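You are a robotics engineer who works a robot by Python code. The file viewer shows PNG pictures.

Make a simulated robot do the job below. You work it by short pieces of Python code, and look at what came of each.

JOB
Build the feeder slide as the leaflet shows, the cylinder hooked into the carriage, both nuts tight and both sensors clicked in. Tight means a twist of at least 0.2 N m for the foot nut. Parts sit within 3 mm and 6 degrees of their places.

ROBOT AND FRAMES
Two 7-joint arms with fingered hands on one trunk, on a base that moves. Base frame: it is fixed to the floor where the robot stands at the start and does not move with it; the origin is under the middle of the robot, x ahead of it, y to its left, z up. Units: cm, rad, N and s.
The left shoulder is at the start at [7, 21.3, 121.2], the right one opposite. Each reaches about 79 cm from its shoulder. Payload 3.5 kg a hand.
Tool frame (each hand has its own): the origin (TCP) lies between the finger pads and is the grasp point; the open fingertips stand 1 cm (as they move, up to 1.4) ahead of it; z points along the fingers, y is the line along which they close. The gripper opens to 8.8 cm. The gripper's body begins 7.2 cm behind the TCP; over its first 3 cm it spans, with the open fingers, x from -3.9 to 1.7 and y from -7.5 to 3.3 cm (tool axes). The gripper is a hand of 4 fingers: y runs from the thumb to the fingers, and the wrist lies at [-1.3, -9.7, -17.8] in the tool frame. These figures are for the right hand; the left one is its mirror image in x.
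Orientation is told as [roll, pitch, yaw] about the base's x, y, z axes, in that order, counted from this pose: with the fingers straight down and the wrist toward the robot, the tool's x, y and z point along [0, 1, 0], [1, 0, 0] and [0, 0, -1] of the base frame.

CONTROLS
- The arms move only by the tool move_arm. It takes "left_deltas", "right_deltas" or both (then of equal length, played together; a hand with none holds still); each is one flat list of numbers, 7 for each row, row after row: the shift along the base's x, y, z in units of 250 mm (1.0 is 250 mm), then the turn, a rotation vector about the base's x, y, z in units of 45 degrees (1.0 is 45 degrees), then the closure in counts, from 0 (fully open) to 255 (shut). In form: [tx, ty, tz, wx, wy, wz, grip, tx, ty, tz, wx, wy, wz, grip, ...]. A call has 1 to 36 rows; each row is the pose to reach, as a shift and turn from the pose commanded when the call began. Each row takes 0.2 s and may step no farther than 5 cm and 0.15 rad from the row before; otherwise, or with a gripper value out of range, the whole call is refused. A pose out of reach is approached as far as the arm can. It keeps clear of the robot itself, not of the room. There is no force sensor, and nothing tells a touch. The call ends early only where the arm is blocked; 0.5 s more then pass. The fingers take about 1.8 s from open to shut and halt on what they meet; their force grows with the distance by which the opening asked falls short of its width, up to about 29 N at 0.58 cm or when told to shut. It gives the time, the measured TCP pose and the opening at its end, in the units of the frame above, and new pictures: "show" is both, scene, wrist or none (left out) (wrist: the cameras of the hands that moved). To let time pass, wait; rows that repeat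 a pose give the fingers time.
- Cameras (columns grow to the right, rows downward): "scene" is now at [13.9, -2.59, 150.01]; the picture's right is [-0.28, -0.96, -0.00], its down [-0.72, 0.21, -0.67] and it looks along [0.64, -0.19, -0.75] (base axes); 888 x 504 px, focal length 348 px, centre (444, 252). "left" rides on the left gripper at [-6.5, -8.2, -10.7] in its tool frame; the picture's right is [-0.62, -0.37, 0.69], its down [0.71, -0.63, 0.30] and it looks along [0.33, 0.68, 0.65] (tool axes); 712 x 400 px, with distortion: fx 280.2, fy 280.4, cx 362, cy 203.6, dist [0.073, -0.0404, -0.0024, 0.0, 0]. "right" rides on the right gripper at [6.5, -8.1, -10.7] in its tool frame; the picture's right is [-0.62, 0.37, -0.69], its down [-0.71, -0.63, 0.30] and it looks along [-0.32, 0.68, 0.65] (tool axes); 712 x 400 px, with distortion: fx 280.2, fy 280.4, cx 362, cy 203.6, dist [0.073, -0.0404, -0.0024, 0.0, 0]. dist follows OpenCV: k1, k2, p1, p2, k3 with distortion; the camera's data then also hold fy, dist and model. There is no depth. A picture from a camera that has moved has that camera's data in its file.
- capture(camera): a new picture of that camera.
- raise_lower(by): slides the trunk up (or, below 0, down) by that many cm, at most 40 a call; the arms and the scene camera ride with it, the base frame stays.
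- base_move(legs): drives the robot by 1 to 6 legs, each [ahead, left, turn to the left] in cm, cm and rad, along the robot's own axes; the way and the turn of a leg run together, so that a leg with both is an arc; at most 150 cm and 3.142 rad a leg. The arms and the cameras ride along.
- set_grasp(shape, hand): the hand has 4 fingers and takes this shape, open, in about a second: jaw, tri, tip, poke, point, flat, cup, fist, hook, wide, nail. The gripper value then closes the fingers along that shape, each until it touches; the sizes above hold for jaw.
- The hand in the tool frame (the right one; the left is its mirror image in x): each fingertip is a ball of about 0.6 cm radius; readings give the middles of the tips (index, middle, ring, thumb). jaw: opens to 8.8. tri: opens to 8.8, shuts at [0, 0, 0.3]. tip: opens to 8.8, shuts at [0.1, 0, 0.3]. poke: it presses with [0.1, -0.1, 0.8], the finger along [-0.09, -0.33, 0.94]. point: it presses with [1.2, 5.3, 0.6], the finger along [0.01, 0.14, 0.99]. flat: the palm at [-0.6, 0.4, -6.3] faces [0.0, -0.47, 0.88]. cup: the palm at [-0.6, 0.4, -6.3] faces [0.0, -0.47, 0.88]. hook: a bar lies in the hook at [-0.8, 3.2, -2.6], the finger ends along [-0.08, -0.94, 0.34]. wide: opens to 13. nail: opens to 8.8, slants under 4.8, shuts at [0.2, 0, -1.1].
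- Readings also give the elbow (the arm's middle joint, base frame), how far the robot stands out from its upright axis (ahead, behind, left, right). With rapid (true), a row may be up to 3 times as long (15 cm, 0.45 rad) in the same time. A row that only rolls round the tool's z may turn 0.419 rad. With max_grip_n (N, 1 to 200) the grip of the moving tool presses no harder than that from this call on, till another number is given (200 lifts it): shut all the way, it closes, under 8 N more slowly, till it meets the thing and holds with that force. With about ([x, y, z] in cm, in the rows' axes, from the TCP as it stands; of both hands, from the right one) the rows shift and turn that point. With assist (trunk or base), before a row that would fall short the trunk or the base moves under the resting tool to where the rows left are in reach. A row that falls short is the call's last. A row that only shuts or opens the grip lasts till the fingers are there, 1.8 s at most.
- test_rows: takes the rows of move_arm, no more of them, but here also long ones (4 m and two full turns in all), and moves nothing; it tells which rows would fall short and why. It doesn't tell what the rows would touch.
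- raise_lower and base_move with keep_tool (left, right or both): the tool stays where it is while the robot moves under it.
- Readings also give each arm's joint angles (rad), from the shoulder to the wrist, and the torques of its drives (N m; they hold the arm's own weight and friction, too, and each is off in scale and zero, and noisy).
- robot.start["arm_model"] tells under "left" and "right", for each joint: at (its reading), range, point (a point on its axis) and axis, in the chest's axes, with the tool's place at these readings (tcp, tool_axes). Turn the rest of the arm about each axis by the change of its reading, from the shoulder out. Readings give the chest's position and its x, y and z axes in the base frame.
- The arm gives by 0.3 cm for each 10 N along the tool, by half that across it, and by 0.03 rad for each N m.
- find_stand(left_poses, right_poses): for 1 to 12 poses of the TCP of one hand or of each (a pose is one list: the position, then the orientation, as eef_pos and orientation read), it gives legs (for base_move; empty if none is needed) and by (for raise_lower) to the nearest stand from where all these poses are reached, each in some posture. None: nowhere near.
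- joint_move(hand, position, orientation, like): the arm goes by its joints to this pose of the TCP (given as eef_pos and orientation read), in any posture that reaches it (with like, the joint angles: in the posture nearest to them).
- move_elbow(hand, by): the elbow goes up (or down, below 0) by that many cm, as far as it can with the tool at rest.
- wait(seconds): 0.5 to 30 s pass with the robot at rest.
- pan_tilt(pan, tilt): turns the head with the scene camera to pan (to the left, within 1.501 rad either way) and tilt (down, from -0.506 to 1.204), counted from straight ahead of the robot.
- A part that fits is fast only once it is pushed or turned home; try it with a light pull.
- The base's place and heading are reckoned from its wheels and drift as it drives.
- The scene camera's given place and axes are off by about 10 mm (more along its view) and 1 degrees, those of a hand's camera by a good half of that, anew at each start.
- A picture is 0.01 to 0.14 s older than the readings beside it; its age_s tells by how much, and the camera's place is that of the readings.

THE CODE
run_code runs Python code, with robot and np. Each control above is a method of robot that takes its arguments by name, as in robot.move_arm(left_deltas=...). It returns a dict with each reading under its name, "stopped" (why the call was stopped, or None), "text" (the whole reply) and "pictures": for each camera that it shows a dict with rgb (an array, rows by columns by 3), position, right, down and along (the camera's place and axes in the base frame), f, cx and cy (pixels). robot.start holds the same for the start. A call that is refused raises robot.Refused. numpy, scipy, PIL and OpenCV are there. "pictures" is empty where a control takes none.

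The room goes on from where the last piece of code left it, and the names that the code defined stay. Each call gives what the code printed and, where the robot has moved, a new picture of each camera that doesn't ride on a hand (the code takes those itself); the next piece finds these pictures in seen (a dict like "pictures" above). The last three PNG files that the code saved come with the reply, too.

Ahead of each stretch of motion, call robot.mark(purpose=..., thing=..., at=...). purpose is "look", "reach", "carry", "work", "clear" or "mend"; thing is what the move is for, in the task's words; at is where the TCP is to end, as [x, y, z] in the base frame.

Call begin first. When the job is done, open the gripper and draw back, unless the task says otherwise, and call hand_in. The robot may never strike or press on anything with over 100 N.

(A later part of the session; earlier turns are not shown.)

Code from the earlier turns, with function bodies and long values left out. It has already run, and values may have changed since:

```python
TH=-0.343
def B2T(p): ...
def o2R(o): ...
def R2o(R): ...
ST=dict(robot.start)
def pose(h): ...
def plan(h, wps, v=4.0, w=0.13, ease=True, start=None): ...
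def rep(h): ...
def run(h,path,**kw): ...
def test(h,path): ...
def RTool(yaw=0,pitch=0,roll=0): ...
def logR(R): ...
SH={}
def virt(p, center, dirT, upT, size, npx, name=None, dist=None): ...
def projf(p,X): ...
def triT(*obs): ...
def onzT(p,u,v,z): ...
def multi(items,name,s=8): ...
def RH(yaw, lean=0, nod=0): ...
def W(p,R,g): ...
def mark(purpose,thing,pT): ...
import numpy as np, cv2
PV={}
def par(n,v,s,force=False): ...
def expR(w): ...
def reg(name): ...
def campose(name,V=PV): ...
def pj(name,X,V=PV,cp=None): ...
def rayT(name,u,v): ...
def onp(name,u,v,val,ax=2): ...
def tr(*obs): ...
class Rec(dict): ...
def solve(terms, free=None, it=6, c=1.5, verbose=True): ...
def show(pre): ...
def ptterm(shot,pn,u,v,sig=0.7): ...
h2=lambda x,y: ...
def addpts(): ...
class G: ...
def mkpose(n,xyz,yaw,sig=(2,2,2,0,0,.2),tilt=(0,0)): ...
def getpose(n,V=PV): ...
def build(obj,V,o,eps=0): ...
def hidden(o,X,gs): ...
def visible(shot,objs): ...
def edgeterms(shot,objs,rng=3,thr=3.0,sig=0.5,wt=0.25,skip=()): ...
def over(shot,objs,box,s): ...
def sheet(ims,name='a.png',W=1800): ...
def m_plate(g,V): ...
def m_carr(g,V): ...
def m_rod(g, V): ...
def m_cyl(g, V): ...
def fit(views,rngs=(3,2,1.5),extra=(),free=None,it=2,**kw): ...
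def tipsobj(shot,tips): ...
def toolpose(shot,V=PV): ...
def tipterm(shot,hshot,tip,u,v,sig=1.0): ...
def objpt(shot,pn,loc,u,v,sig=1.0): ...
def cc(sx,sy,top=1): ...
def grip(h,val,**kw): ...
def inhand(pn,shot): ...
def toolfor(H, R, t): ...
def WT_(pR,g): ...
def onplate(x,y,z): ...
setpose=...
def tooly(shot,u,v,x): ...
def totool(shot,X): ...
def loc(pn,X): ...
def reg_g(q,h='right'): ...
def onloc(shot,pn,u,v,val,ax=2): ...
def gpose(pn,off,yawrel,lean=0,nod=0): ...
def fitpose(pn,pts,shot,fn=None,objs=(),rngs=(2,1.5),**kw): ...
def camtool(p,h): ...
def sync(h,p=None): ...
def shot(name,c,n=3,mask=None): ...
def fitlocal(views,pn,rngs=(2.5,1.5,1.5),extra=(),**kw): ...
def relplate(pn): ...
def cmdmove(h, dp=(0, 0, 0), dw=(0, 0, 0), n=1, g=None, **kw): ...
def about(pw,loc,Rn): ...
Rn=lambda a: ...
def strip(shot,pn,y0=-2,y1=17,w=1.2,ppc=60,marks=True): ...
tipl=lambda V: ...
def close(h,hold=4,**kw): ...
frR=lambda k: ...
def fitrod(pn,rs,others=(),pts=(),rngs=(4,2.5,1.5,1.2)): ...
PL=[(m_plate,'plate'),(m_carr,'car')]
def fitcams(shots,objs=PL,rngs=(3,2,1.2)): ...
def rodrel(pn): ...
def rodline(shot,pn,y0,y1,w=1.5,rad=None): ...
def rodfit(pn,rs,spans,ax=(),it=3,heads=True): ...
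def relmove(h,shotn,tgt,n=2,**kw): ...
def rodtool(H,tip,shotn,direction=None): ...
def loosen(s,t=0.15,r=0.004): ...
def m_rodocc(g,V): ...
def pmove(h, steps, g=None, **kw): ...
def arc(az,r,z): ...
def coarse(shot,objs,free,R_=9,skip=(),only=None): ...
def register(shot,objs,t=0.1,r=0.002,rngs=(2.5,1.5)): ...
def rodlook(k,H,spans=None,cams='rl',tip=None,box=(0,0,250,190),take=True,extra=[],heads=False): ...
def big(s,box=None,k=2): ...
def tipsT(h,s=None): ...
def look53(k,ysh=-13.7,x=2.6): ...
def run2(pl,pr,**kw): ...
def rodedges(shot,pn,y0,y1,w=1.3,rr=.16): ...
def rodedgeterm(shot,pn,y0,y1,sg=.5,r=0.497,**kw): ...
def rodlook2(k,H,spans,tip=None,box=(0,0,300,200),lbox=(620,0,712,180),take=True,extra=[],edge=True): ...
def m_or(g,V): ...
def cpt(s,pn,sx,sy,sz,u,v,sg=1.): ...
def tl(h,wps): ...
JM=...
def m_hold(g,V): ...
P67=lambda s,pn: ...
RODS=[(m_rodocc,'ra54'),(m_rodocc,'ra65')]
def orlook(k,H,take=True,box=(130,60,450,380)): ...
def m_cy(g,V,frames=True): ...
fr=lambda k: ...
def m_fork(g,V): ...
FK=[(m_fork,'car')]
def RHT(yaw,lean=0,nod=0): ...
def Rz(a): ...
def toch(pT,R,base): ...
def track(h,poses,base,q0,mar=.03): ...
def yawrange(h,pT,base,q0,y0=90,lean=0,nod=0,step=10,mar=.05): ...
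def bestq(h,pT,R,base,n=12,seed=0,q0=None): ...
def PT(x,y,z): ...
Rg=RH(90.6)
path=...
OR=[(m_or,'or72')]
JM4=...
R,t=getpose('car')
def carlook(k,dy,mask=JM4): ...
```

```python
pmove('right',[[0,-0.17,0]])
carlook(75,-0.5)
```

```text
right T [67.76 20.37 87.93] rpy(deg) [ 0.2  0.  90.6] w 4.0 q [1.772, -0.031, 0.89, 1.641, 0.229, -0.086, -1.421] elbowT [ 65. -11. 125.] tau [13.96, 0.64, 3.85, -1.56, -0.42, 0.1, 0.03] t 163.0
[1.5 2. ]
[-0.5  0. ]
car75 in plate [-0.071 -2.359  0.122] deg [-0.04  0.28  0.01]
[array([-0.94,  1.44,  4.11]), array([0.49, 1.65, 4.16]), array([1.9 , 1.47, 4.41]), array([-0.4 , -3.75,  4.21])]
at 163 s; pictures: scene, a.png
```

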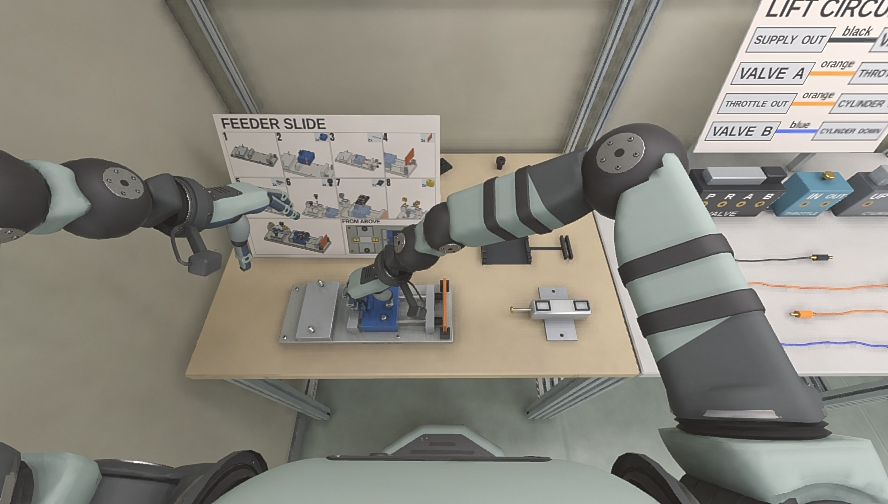

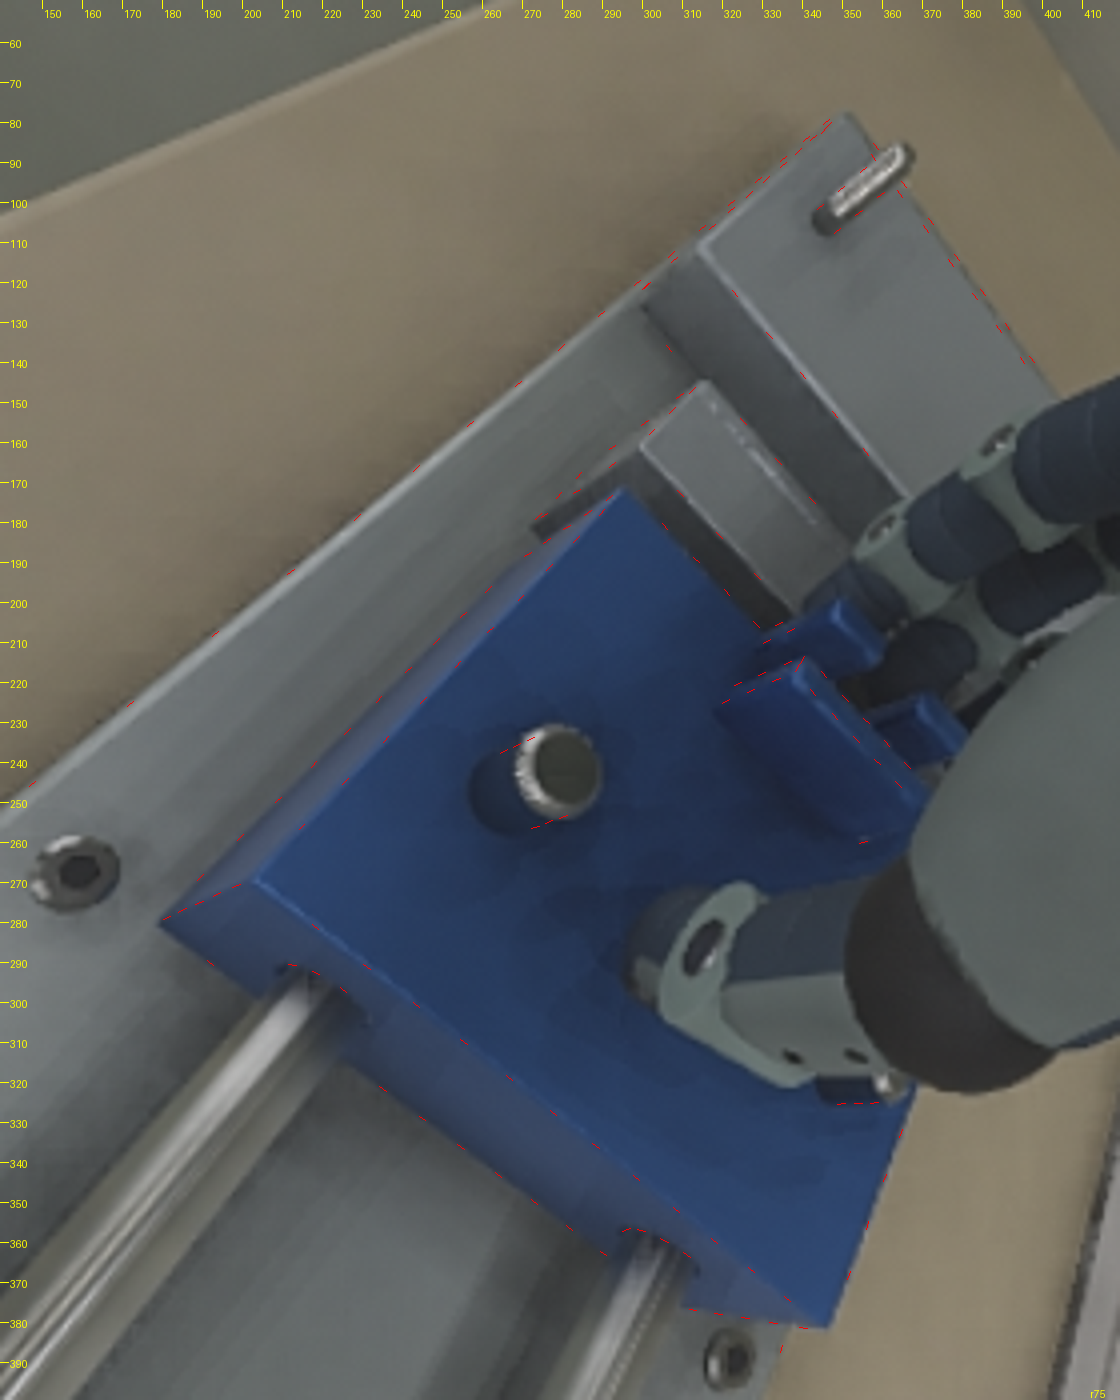

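```python
R,t=getpose('car75'); setpose('car',R,t,(.05,.05,.05,0,0,.003))
mark('reach','cylinder',[68.55,-15.8,84.6])
Rg=RH(0.55); R0=pose('right')[1]; p0=B2T(pose('right')[0])
path=plan('right',[W(p0+[0,0.35,1.2],R0,140),W(p0+[0,-1.0,4.2],RH(85),130),W([68.3,4,94.0],RH(45),110),W([68.55,-14.5,91.8],RH(4),90),W([68.55,-15.8,89.3],Rg,90)],v=4.3,w=0.14)
print(len(path)); test('right',path); run('right',path); print(ST['right_fingertips'])
shot('r76','right',mask=JM); shot('s76','scene',mask=[])
sheet([over('r76',[(m_cy,'cy0')],(0,0,712,400),2.4)])
```

```text
38
every row is in reach
right fingertips at the last pose, as now bent (base frame): [[60.0, -40.4, 89.3], [58.6, -40.6, 89.3], [57.3, -40.8, 89.6], [58.8, -35.3, 89.4]]
right T [ 68.51 -15.86  89.17] rpy(deg) [ -0.4  -0.4 -70.4] w 5.61 q [2.005, 0.08, 0.607, 2.117, 1.227, 0.08, 1.487] elbowT [ 63. -15. 132.] tau [11.82, -0.23, 1.99, -0.83, 0.89, 0.22, 0.08] t 171.9
[[0.49, 3.4, 0.32], [-1.0, 3.38, 0.35], [-2.48, 3.4, 0.0], [-0.1, -3.56, 0.21]]
at 172 s; pictures: scene, a.png
```

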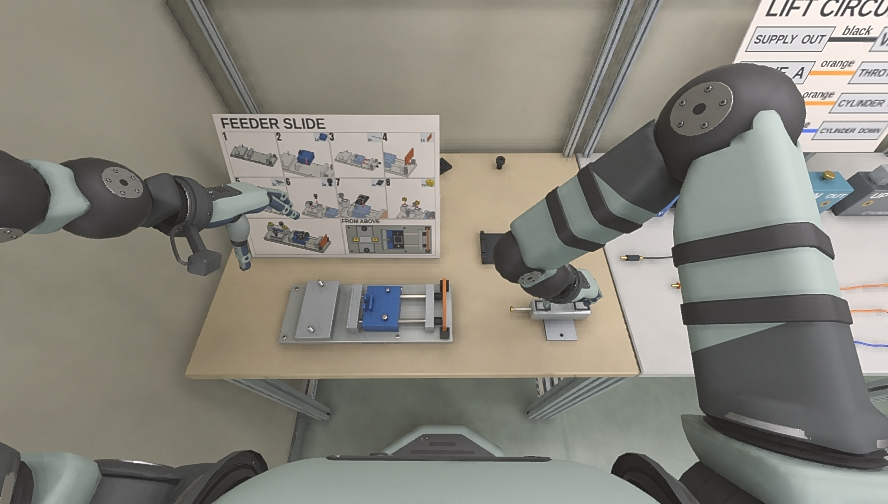

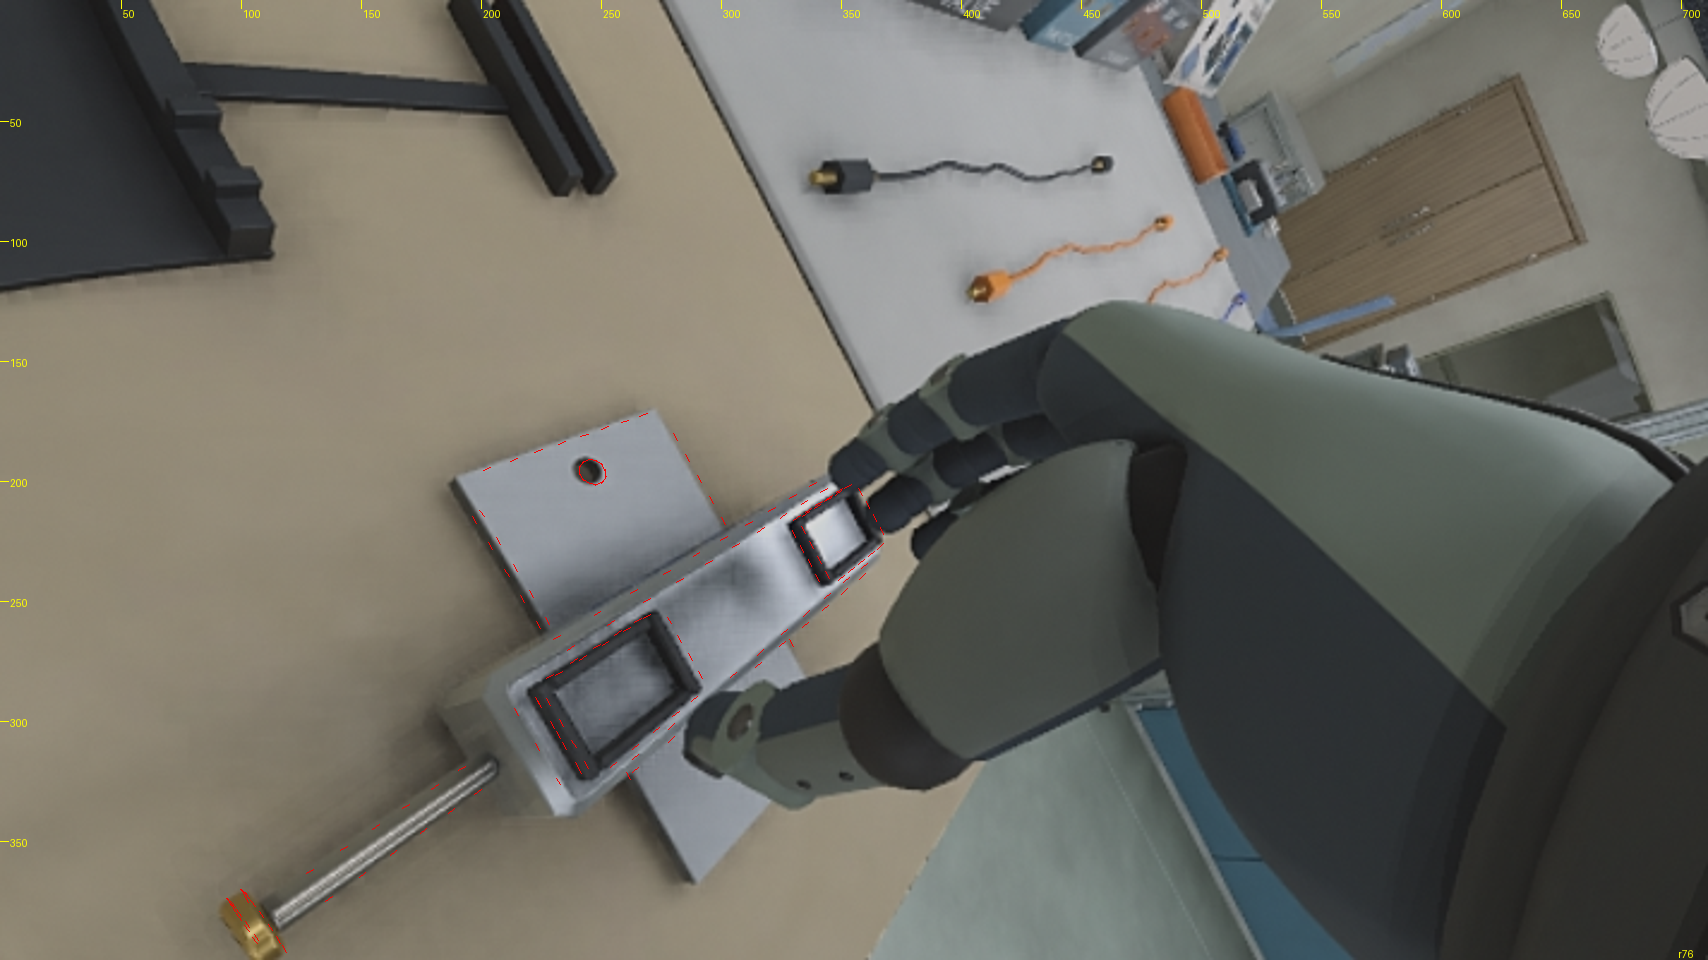

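```python
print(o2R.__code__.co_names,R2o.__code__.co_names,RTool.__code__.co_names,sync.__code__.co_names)
R0=np.array([[0,1,0],[1,0,0],[0,0,-1.]]).T
sync('right'); sync('left'); rep('right'); print(np.degrees(R2o(pose('right')[1])),np.degrees(R2o(RH(0.55))), ST['right_orientation'])
# which globals do the helpers use?
import types
used=set()
def names(c):
    s=set(c.co_names)
    for k in c.co_consts:
        if hasattr(k,'co_names'): s|=names(k)
    return s
for k,v in list(globals().items()):
    if isinstance(v,types.FunctionType) and v.__globals__ is globals(): used|=names(v.__code__)
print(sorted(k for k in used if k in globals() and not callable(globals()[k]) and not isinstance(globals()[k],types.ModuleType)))
shot('l76','left',mask=SH['l25']['mask']); register('l76',[(m_plate,'plate')]+RODS+OR,t=.1)
sheet([over('l76',PL+FK+OR,(490,20,712,340),4.5)])
```

```text
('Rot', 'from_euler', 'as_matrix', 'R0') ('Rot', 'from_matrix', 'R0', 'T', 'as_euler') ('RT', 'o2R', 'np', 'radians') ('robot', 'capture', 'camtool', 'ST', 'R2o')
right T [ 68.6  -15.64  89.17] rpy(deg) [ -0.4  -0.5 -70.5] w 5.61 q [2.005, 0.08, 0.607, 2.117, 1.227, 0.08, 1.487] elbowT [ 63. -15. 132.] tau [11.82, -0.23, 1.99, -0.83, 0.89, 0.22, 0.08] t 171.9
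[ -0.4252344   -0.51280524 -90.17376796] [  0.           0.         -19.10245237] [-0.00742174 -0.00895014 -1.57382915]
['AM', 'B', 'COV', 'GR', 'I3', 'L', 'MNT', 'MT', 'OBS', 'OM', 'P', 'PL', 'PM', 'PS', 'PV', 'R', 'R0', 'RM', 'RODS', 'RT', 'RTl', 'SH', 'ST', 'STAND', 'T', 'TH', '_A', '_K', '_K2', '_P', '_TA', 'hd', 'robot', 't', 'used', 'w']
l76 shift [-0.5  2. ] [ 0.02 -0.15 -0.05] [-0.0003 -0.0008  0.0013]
at 172 s; pictures: a.png
```

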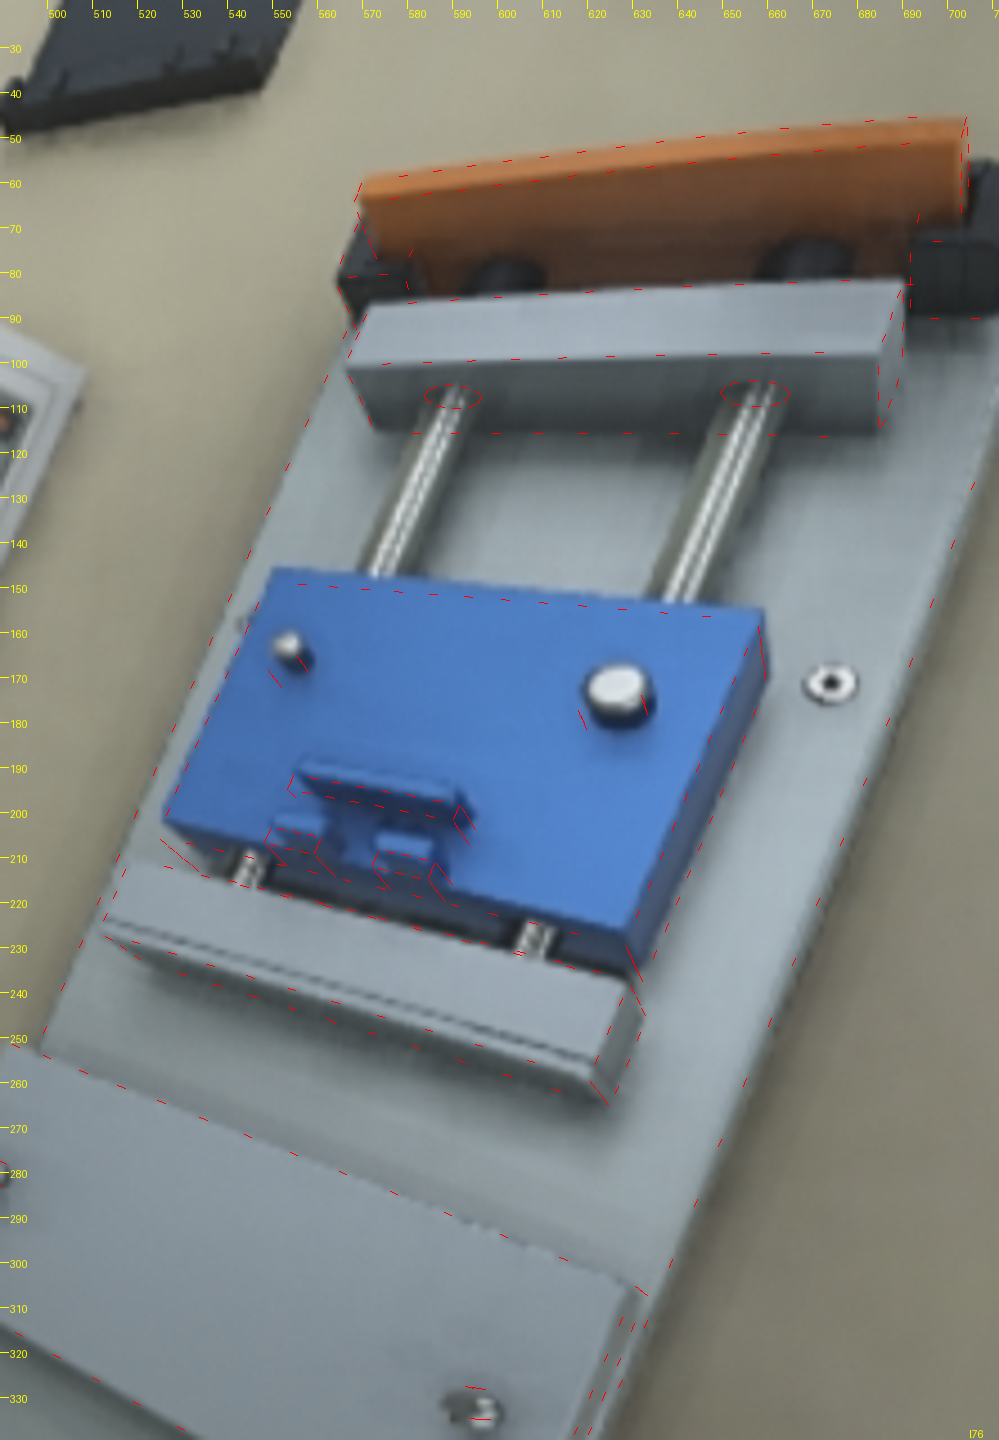

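```python
_R0=R0.copy()
_run=run
def run(h,path,nmax=36,**kw):
    assert np.allclose(R0,_R0) and len(path)<=nmax,len(path)
    return _run(h,path,**kw)
# carriage: compare l76 with l65 (carriage then at -1.745) through the same fit
for s,dy in (('l62',0.6),('l76',-0.25)):
    R_,t_=getpose('car75'); setpose('carl'+s,R_,t_+R_@[0,dy,0],(.05,.3,.05,.003,.003,.005))
    O=[(m_plate,'plate'),(m_carr,'carl'+s),(m_fork,'carl'+s)]+RODS+(OR if s=='l76' else [])
    for rg in (2.5,1.5,1.2): solve(edgeterms(s,O,rg),free=lambda k:k.startswith((s+'.','carl'+s+'.')),it=2,verbose=False)
    relplate('carl'+s)
JM6=[[(343,195),(350,178),(385,150),(445,122),(712,185),(712,400),(590,400),(485,282),(400,322),(380,332),(335,338),(295,325),(282,310),(288,288),(320,280),(350,270),(365,255),(378,235),(360,220)]]
SH['r76']['mask']=JM6; loosen('r76',.15,.002)
for rg in (4,2.5,1.5): solve(edgeterms('r76',[(m_cy,'cy0')],rg,skip=('disc','pist')),free=lambda k:k.startswith('r76.'),it=2,verbose=False)
show('r76.')
sheet([over('r76',[(m_cy,'cy0')],(70,290,230,400),7),over('r76',[(m_cy,'cy0')],(170,160,390,380),3),over('l76',[(m_carr,'carll76'),(m_fork,'carll76')],(515,140,665,245),7)])
```

```text
carll62 in plate [-0.086 -1.717  0.126] deg [ 0.01  0.29 -0.01]
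carll76 in plate [-0.035 -2.686  0.131] deg [ 0.07  0.32 -0.53]
r76.t0=-0.05(0.01) r76.r0=-0.0003(0.0018) r76.t1=-0.12(0.02) r76.r1=-0.0002(0.0018) r76.t2=-0.05(0.04) r76.r2=-0.0003(0.0014)
at 172 s; pictures: a.png
```

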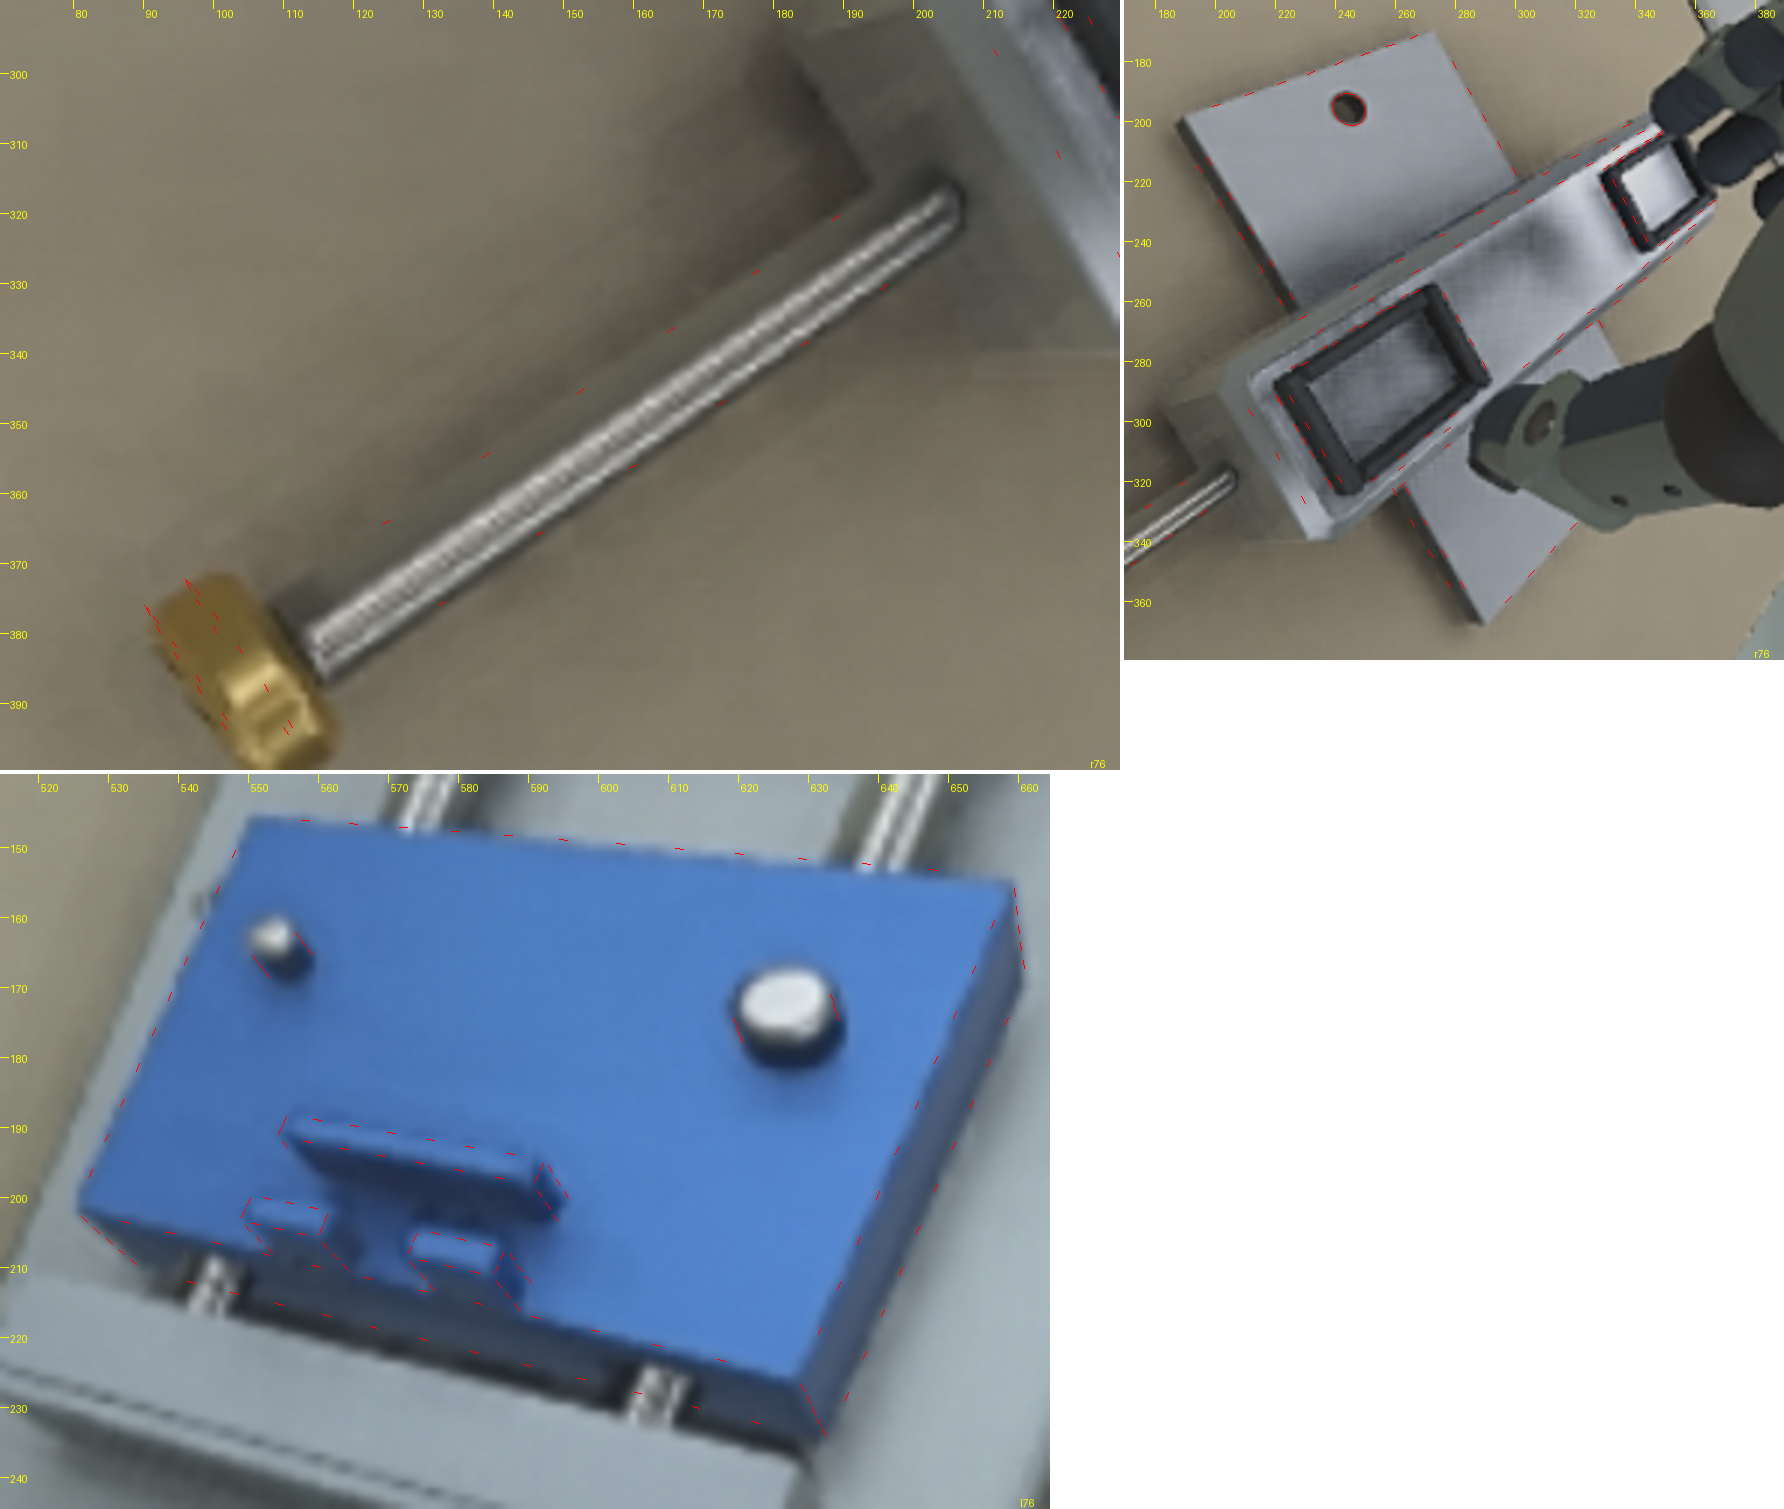

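```python
PV['Z.dt']=.40; PV['Z.dy']=9.75; PV['Z.dr']=.62
R_,t_=getpose('carll76'); setpose('car',R_,t_,(.05,.05,.05,0,0,.003))
Rl=RH(-89.4)
pl=plan('left',[W([68.2,27.5,98],RH(-65),0),W(PT(-0.5,2.75,8.0),Rl,0),W(PT(-0.5,2.75,4.8),Rl,0)],v=3.2,w=0.13)
Rg=RH(0.55)
pr=plan('right',[W([68.6,-15.8,88.7],RH(-20),90),W([68.6,-15.8,87.6],Rg,90),W([68.6,-15.8,84.6],Rg,90)],v=1.2,w=0.14)
print(len(pl),len(pr)); test('left',pl); test('right',pr)
for P_ in (pl,pr): print([ (B2T(a).round(1).tolist(),round(np.degrees(R2o(b)[2]-TH))) for a,b,c in P_])
```

```text
12 13
every row is in reach
left fingertips at the last pose, as now bent (base frame): [[69.8, -4.6, 88.2], [71.1, -5.1, 88.1], [72.4, -5.6, 88.4], [73.5, 4.6, 88.3]]
every row is in reach
right fingertips at the last pose, as now bent (base frame): [[62.6, -38.6, 84.2], [62.1, -40.0, 84.2], [61.6, -41.4, 84.6], [55.9, -36.8, 84.4]]
[([69.0, 31.6, 106.9], -30), ([68.9, 30.9, 105.3], -36), ([68.7, 30.1, 103.6], -43), ([68.6, 29.4, 101.9], -50), ([68.4, 28.6, 100.2], -56), ([68.3, 27.8, 98.5], -63), ([68.1, 26.8, 96.9], -70), ([67.8, 25.6, 95.3], -76), ([67.6, 24.6, 93.5], -83), ([67.5, 24.2, 91.5], -89), ([67.5, 24.2, 89.4], -89), ([67.5, 24.2, 88.3], -89)]
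[([68.6, -15.7, 89.2], -66), ([68.6, -15.7, 89.1], -58), ([68.6, -15.7, 89.1], -51), ([68.6, -15.8, 89.0], -43), ([68.6, -15.8, 88.9], -35), ([68.6, -15.8, 88.8], -27), ([68.6, -15.8, 88.7], -19), ([68.6, -15.8, 88.4], -11), ([68.6, -15.8, 87.9], -4), ([68.6, -15.8, 87.3], 1), ([68.6, -15.8, 86.2], 1), ([68.6, -15.8, 85.1], 1), ([68.6, -15.8, 84.6], 1)]
at 172 s; pictures: scene
```

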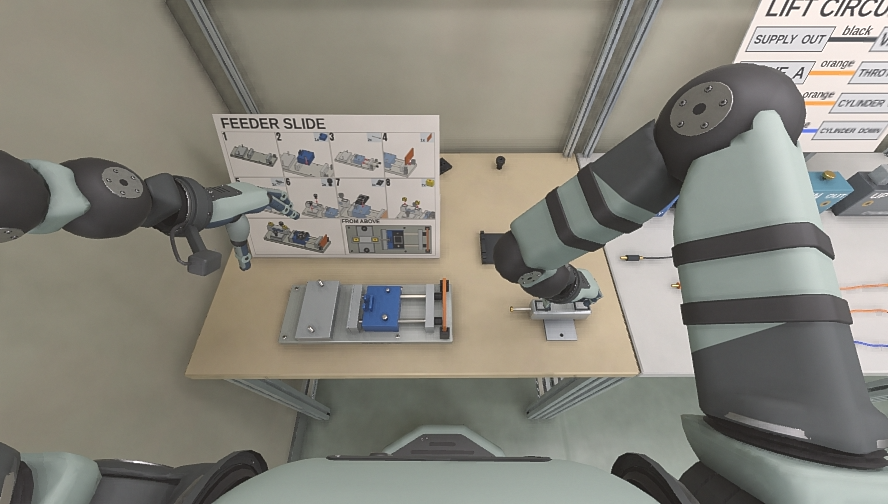

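```python
mark('mend','carriage back under the place of the disc',PT(-0.5,3.9,4.8))
run2(pl,pr)
shot('l77','left'); shot('r77','right',mask=JM6)
print(ST['left_fingertips'],ST['right_fingertips'])
sheet([over('l77',PL+FK,(200,0,712,400),2.2),over('r77',[(m_cy,'cy0')],(100,50,600,400),2.2)],W=1200)
```

```text
left T [67.72 24.05 88.47] rpy(deg) [ -0.2   0.  -89.3] w 8.74 q [2.14, 0.284, -0.127, 1.99, -0.597, -0.279, -1.737] elbowT [ 61.  37. 134.] tau [11.02, -1.86, 1.86, -1.84, -0.9, 0.06, 0.08] t 175.4
right T [ 68.55 -15.98  84.61] rpy(deg) [0.1 0.3 0.4] w 5.61 q [1.976, 0.714, 0.332, 2.283, 0.262, 0.871, -0.565] elbowT [ 58. -33. 127.] tau [10.56, -2.03, 2.53, 1.48, -0.29, 0.47, 0.05] t 175.4
[[-0.54, 4.94, 0.13], [0.91, 4.99, 0.35], [2.25, 4.93, 0.06], [0.06, -4.97, 0.08]] [[0.49, 3.4, 0.32], [-1.0, 3.38, 0.35], [-2.48, 3.4, 0.0], [-0.1, -3.56, 0.21]]
at 175 s; pictures: scene, a.png
```

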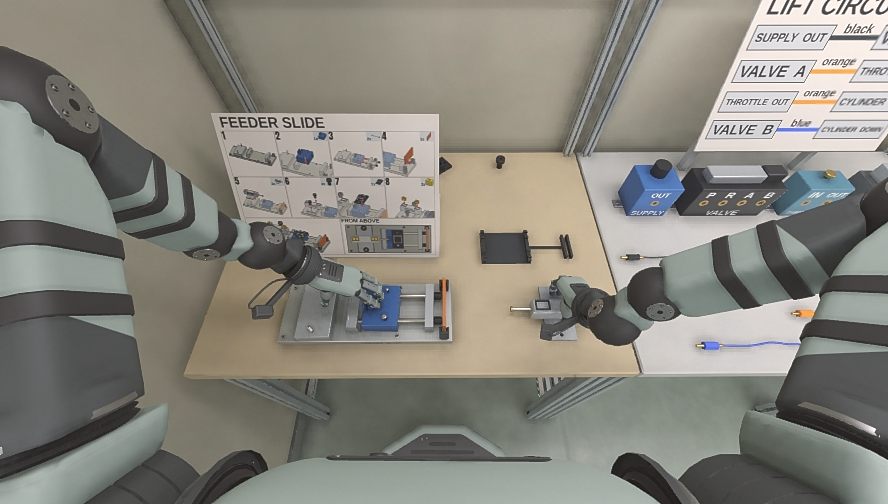

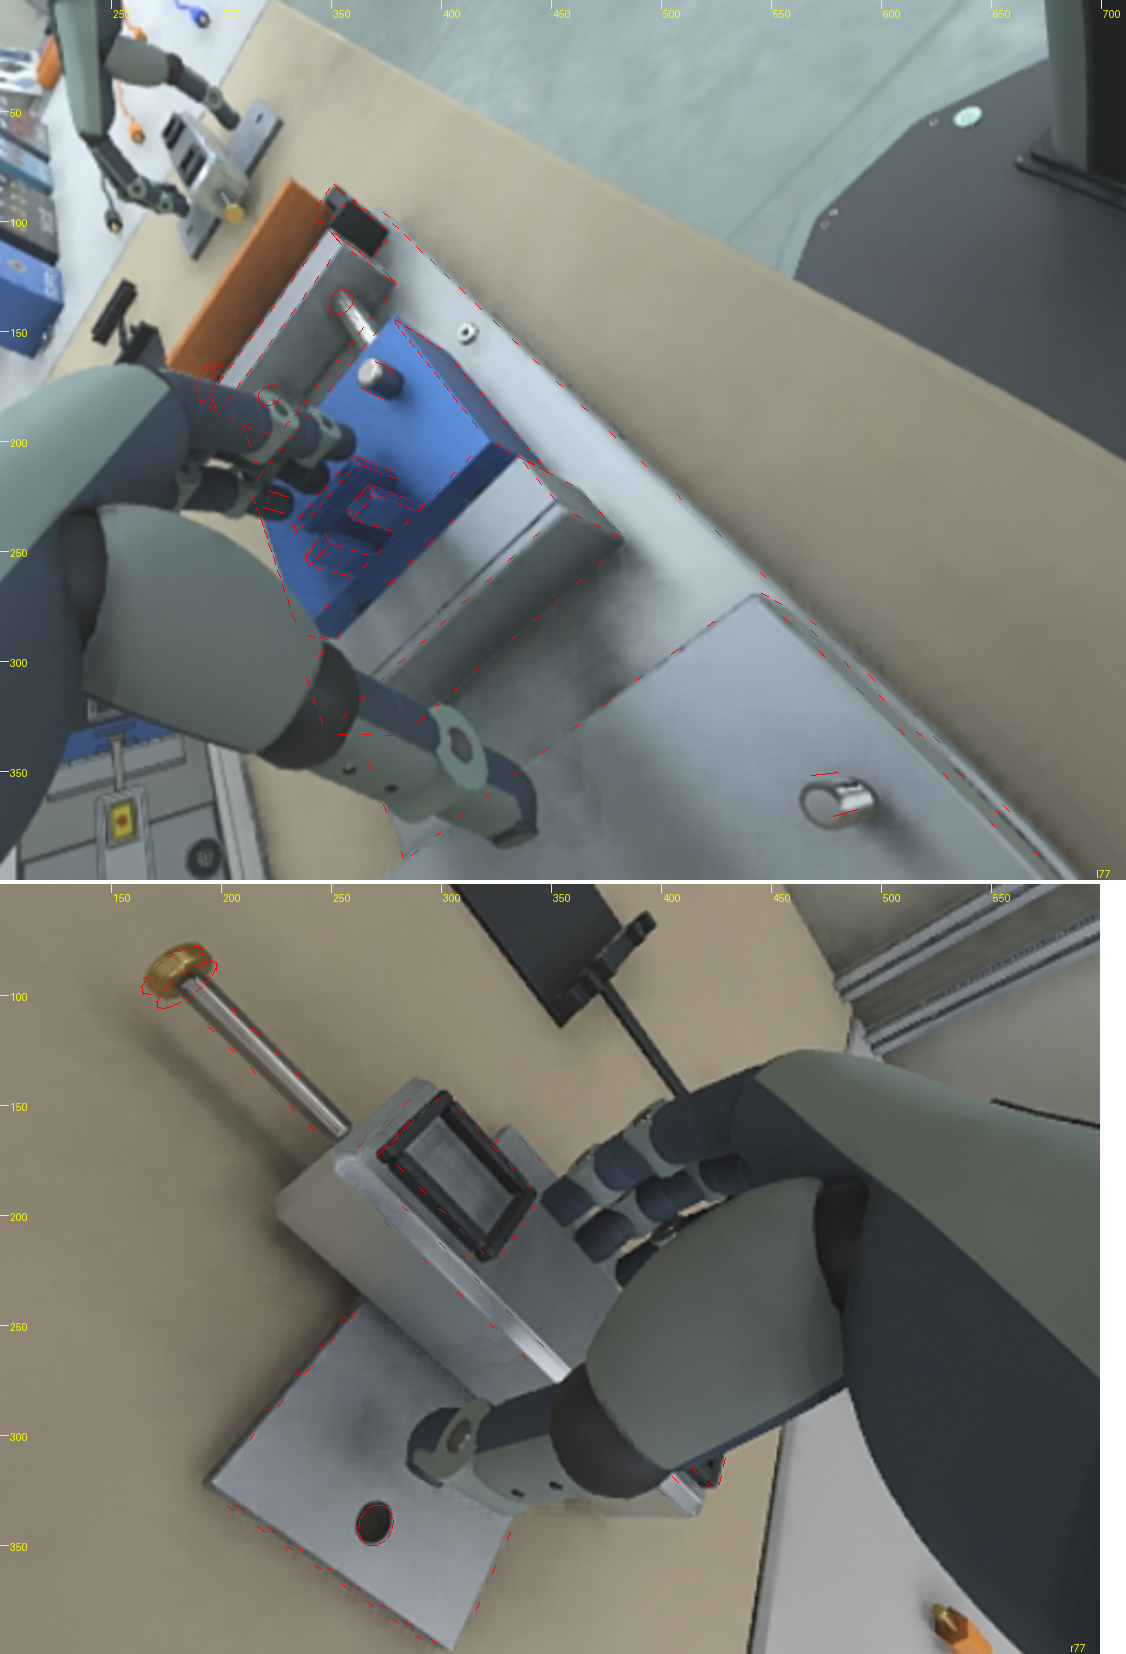

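```python
LM=[[(0,400),(0,240),(250,160),(300,172),(345,182),(365,198),(352,222),(333,235),(300,235),(325,262),(350,285),(390,315),(415,318),(448,360),(446,388),(420,388),(345,352),(320,352),(240,318),(200,400)]]
SH['l77']['mask']=LM
def carlookL(k,dy,take=True):
    s=f'l{k}'; pn=f'carl{k}'
    if take: shot(s,'left',mask=LM)
    R_,t_=getpose('car'); setpose(pn,R_,t_+R_@[0,dy,0],(.05,.3,.05,.003,.003,.005))
    O=[(m_plate,'plate'),(m_carr,pn),(m_fork,pn)]+RODS+OR
    loosen(s,.15,.002); fr=lambda k:k.startswith(s+'.'); print(coarse(s,O,fr,only=(0,)))
    for rg in (2.5,1.5): solve([f for f in edgeterms(s,O,rg)][:1],free=fr,it=2,verbose=False)
    print(coarse(s,O,lambda k:k.startswith(pn+'.y'),only=(1,2)))
    for rg in (2.5,1.5,1.5): solve(edgeterms(s,O,rg),free=lambda k:k.startswith((s+'.',pn+'.')),it=2,verbose=False)
    relplate(pn); print([loc('plate',t) for t in tipsT('left',s)])
    return over(s,O,(290,70,640,400),4.)
im=carlookL(77,0,False); sheet([im])
```

```text
[1.  0.5]
[ 0.5 -1. ]
carl77 in plate [-0.059 -2.68   0.105] deg [ 0.1   0.26 -0.76]
[array([-0.91, -2.36,  4.64]), array([ 0.54, -2.41,  4.41]), array([ 1.88, -2.35,  4.69]), array([-0.32,  7.55,  4.7 ])]
at 175 s; pictures: a.png
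```

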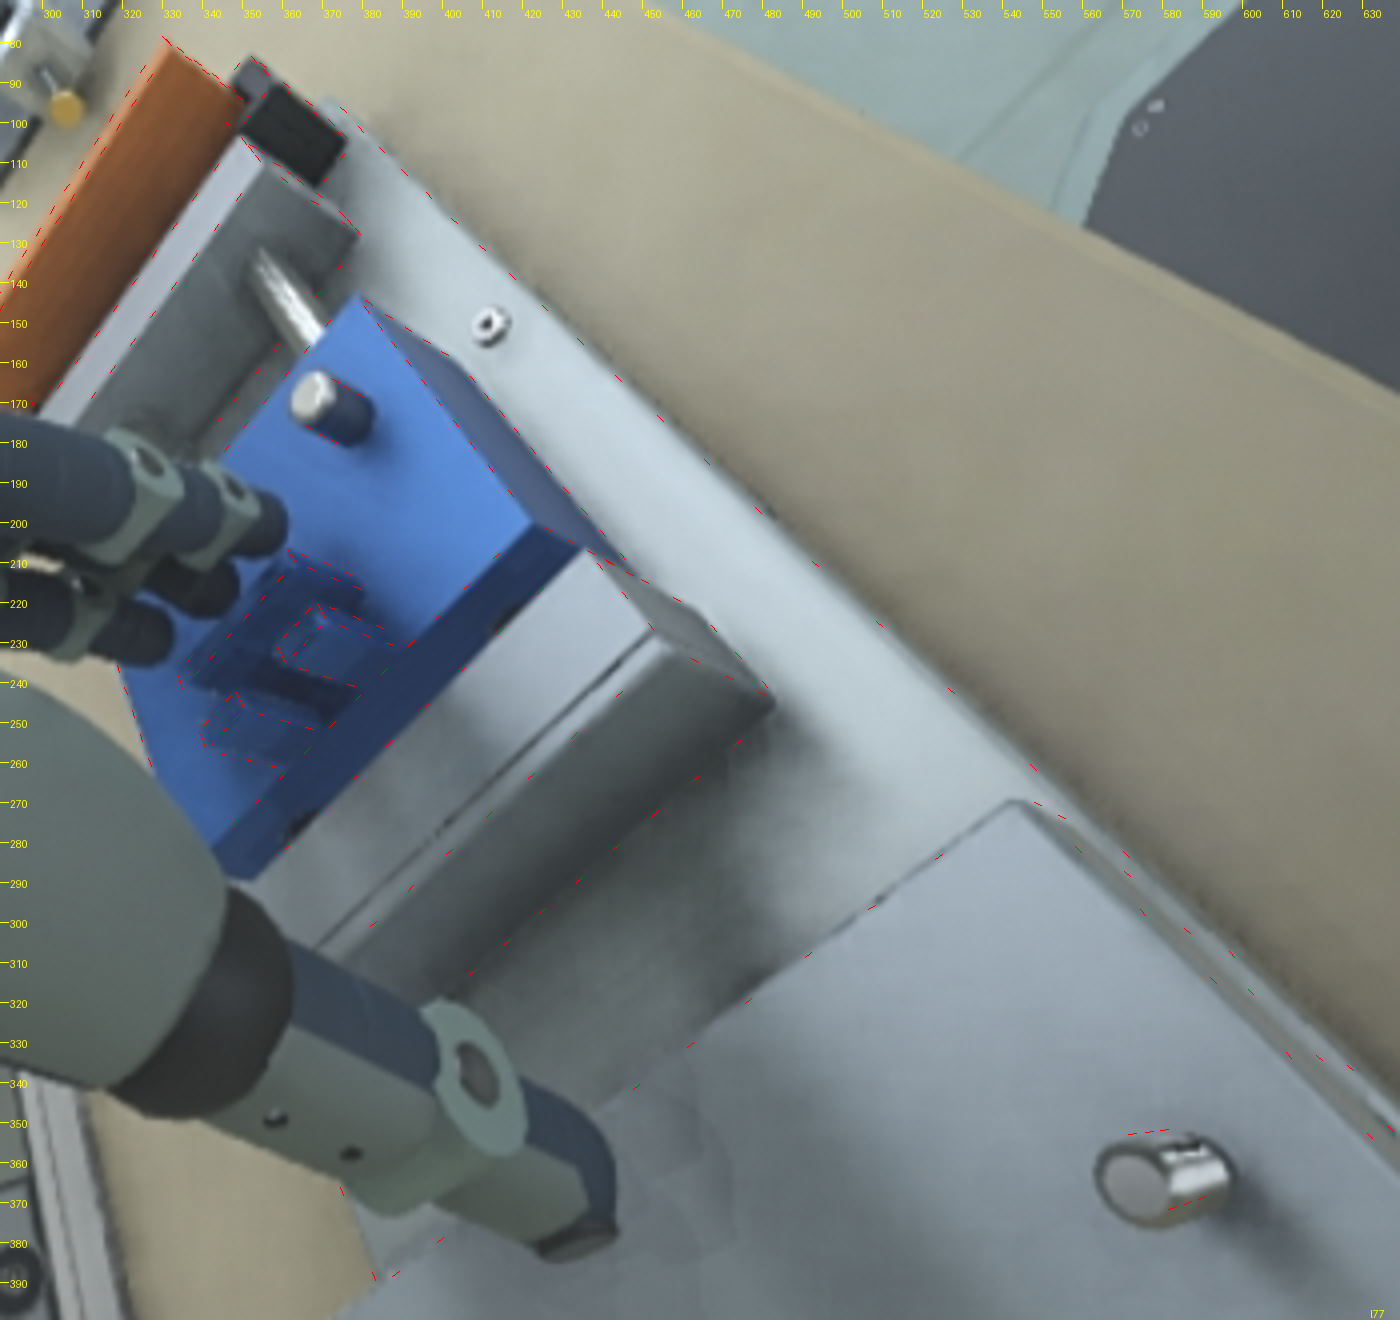

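```python
pmove('left',[[0,0.5,-0.15],[0,0.9,-0.2],[0,1.15,-0.2],[0,1.35,-0.2]])
im=carlookL(78,0.5)
# studs
def m_stud(g,V):
    for s,k in ((-1,'n'),(1,'f')):
        c=np.array([V['S.x'+k],V['S.y'+k],V['P.ph']]); g.cyl(c+[0,0,.2],c+[0,0,V['S.h']-.2],V['S.r'],6,'stud',occ=False)
for n,v,s in (('S.xn',-4.74,.1),('S.xf',4.74,.1),('S.yn',9.95,.1),('S.yf',9.95,.1),('S.r',.29,.04),('S.h',2.,.1)): par(n,v,s)
def spt(s,k,dz,u,v,sg=.7):
    def f(V):
        R_,t_=getpose('plate',V); return (pj(s,(t_+R_@np.array([V['S.x'+k],V['S.y'+k],V['P.ph']+V['S.h']*dz]))[None],V)[0]-[u,v])/sg
    f.tag=(s,'pt'); return f
T_=[spt('l77','n',1,571.8,365.3),spt('r73','n',1,356.5,96.5,1.),spt('r75','n',1,363,88.5,1.)]
for rg in (3,1.5):
    solve(T_+sum([edgeterms(s,[(m_stud,'plate')],rg) for s in ('l77','l78','r73','r74','r75')],[]),free=lambda k:k.startswith('S.'),verbose=False)
show('S.'); print([f(PV).round(1) for f in T_])
sheet([im,over('l77',[(m_stud,'plate')],(550,340,610,390),6),over('r74',[(m_stud,'plate')],(330,75,380,120),7)])
```

```text
left T [67.43 25.62 88.17] rpy(deg) [ -0.3   0.1 -89.4] w 8.81 q [2.138, 0.309, -0.155, 1.976, -0.607, -0.305, -1.759] elbowT [ 61.  37. 134.] tau [11.59, -2.23, 0.67, -2.1, -0.47, 0.0, 0.11] t 176.6
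[ 4.  -0.5]
[1.  0.5]
carl78 in plate [-0.054 -2.03   0.113] deg [ 0.09  0.27 -0.7 ]
[array([-0.84, -0.99,  4.5 ]), array([ 0.54, -1.03,  4.29]), array([ 1.88, -0.97,  4.58]), array([-0.33,  8.93,  4.6 ])]
S.xn=-4.74(0.01) S.xf=4.74(0.10) S.yn=9.96(0.01) S.yf=9.95(0.10) S.r=0.2728(0.0061) S.h=2.15(0.05)
[array([5.6, 2.1]), array([-0.4,  2. ]), array([0.3, 1.8])]
at 177 s; pictures: scene, a.png
```

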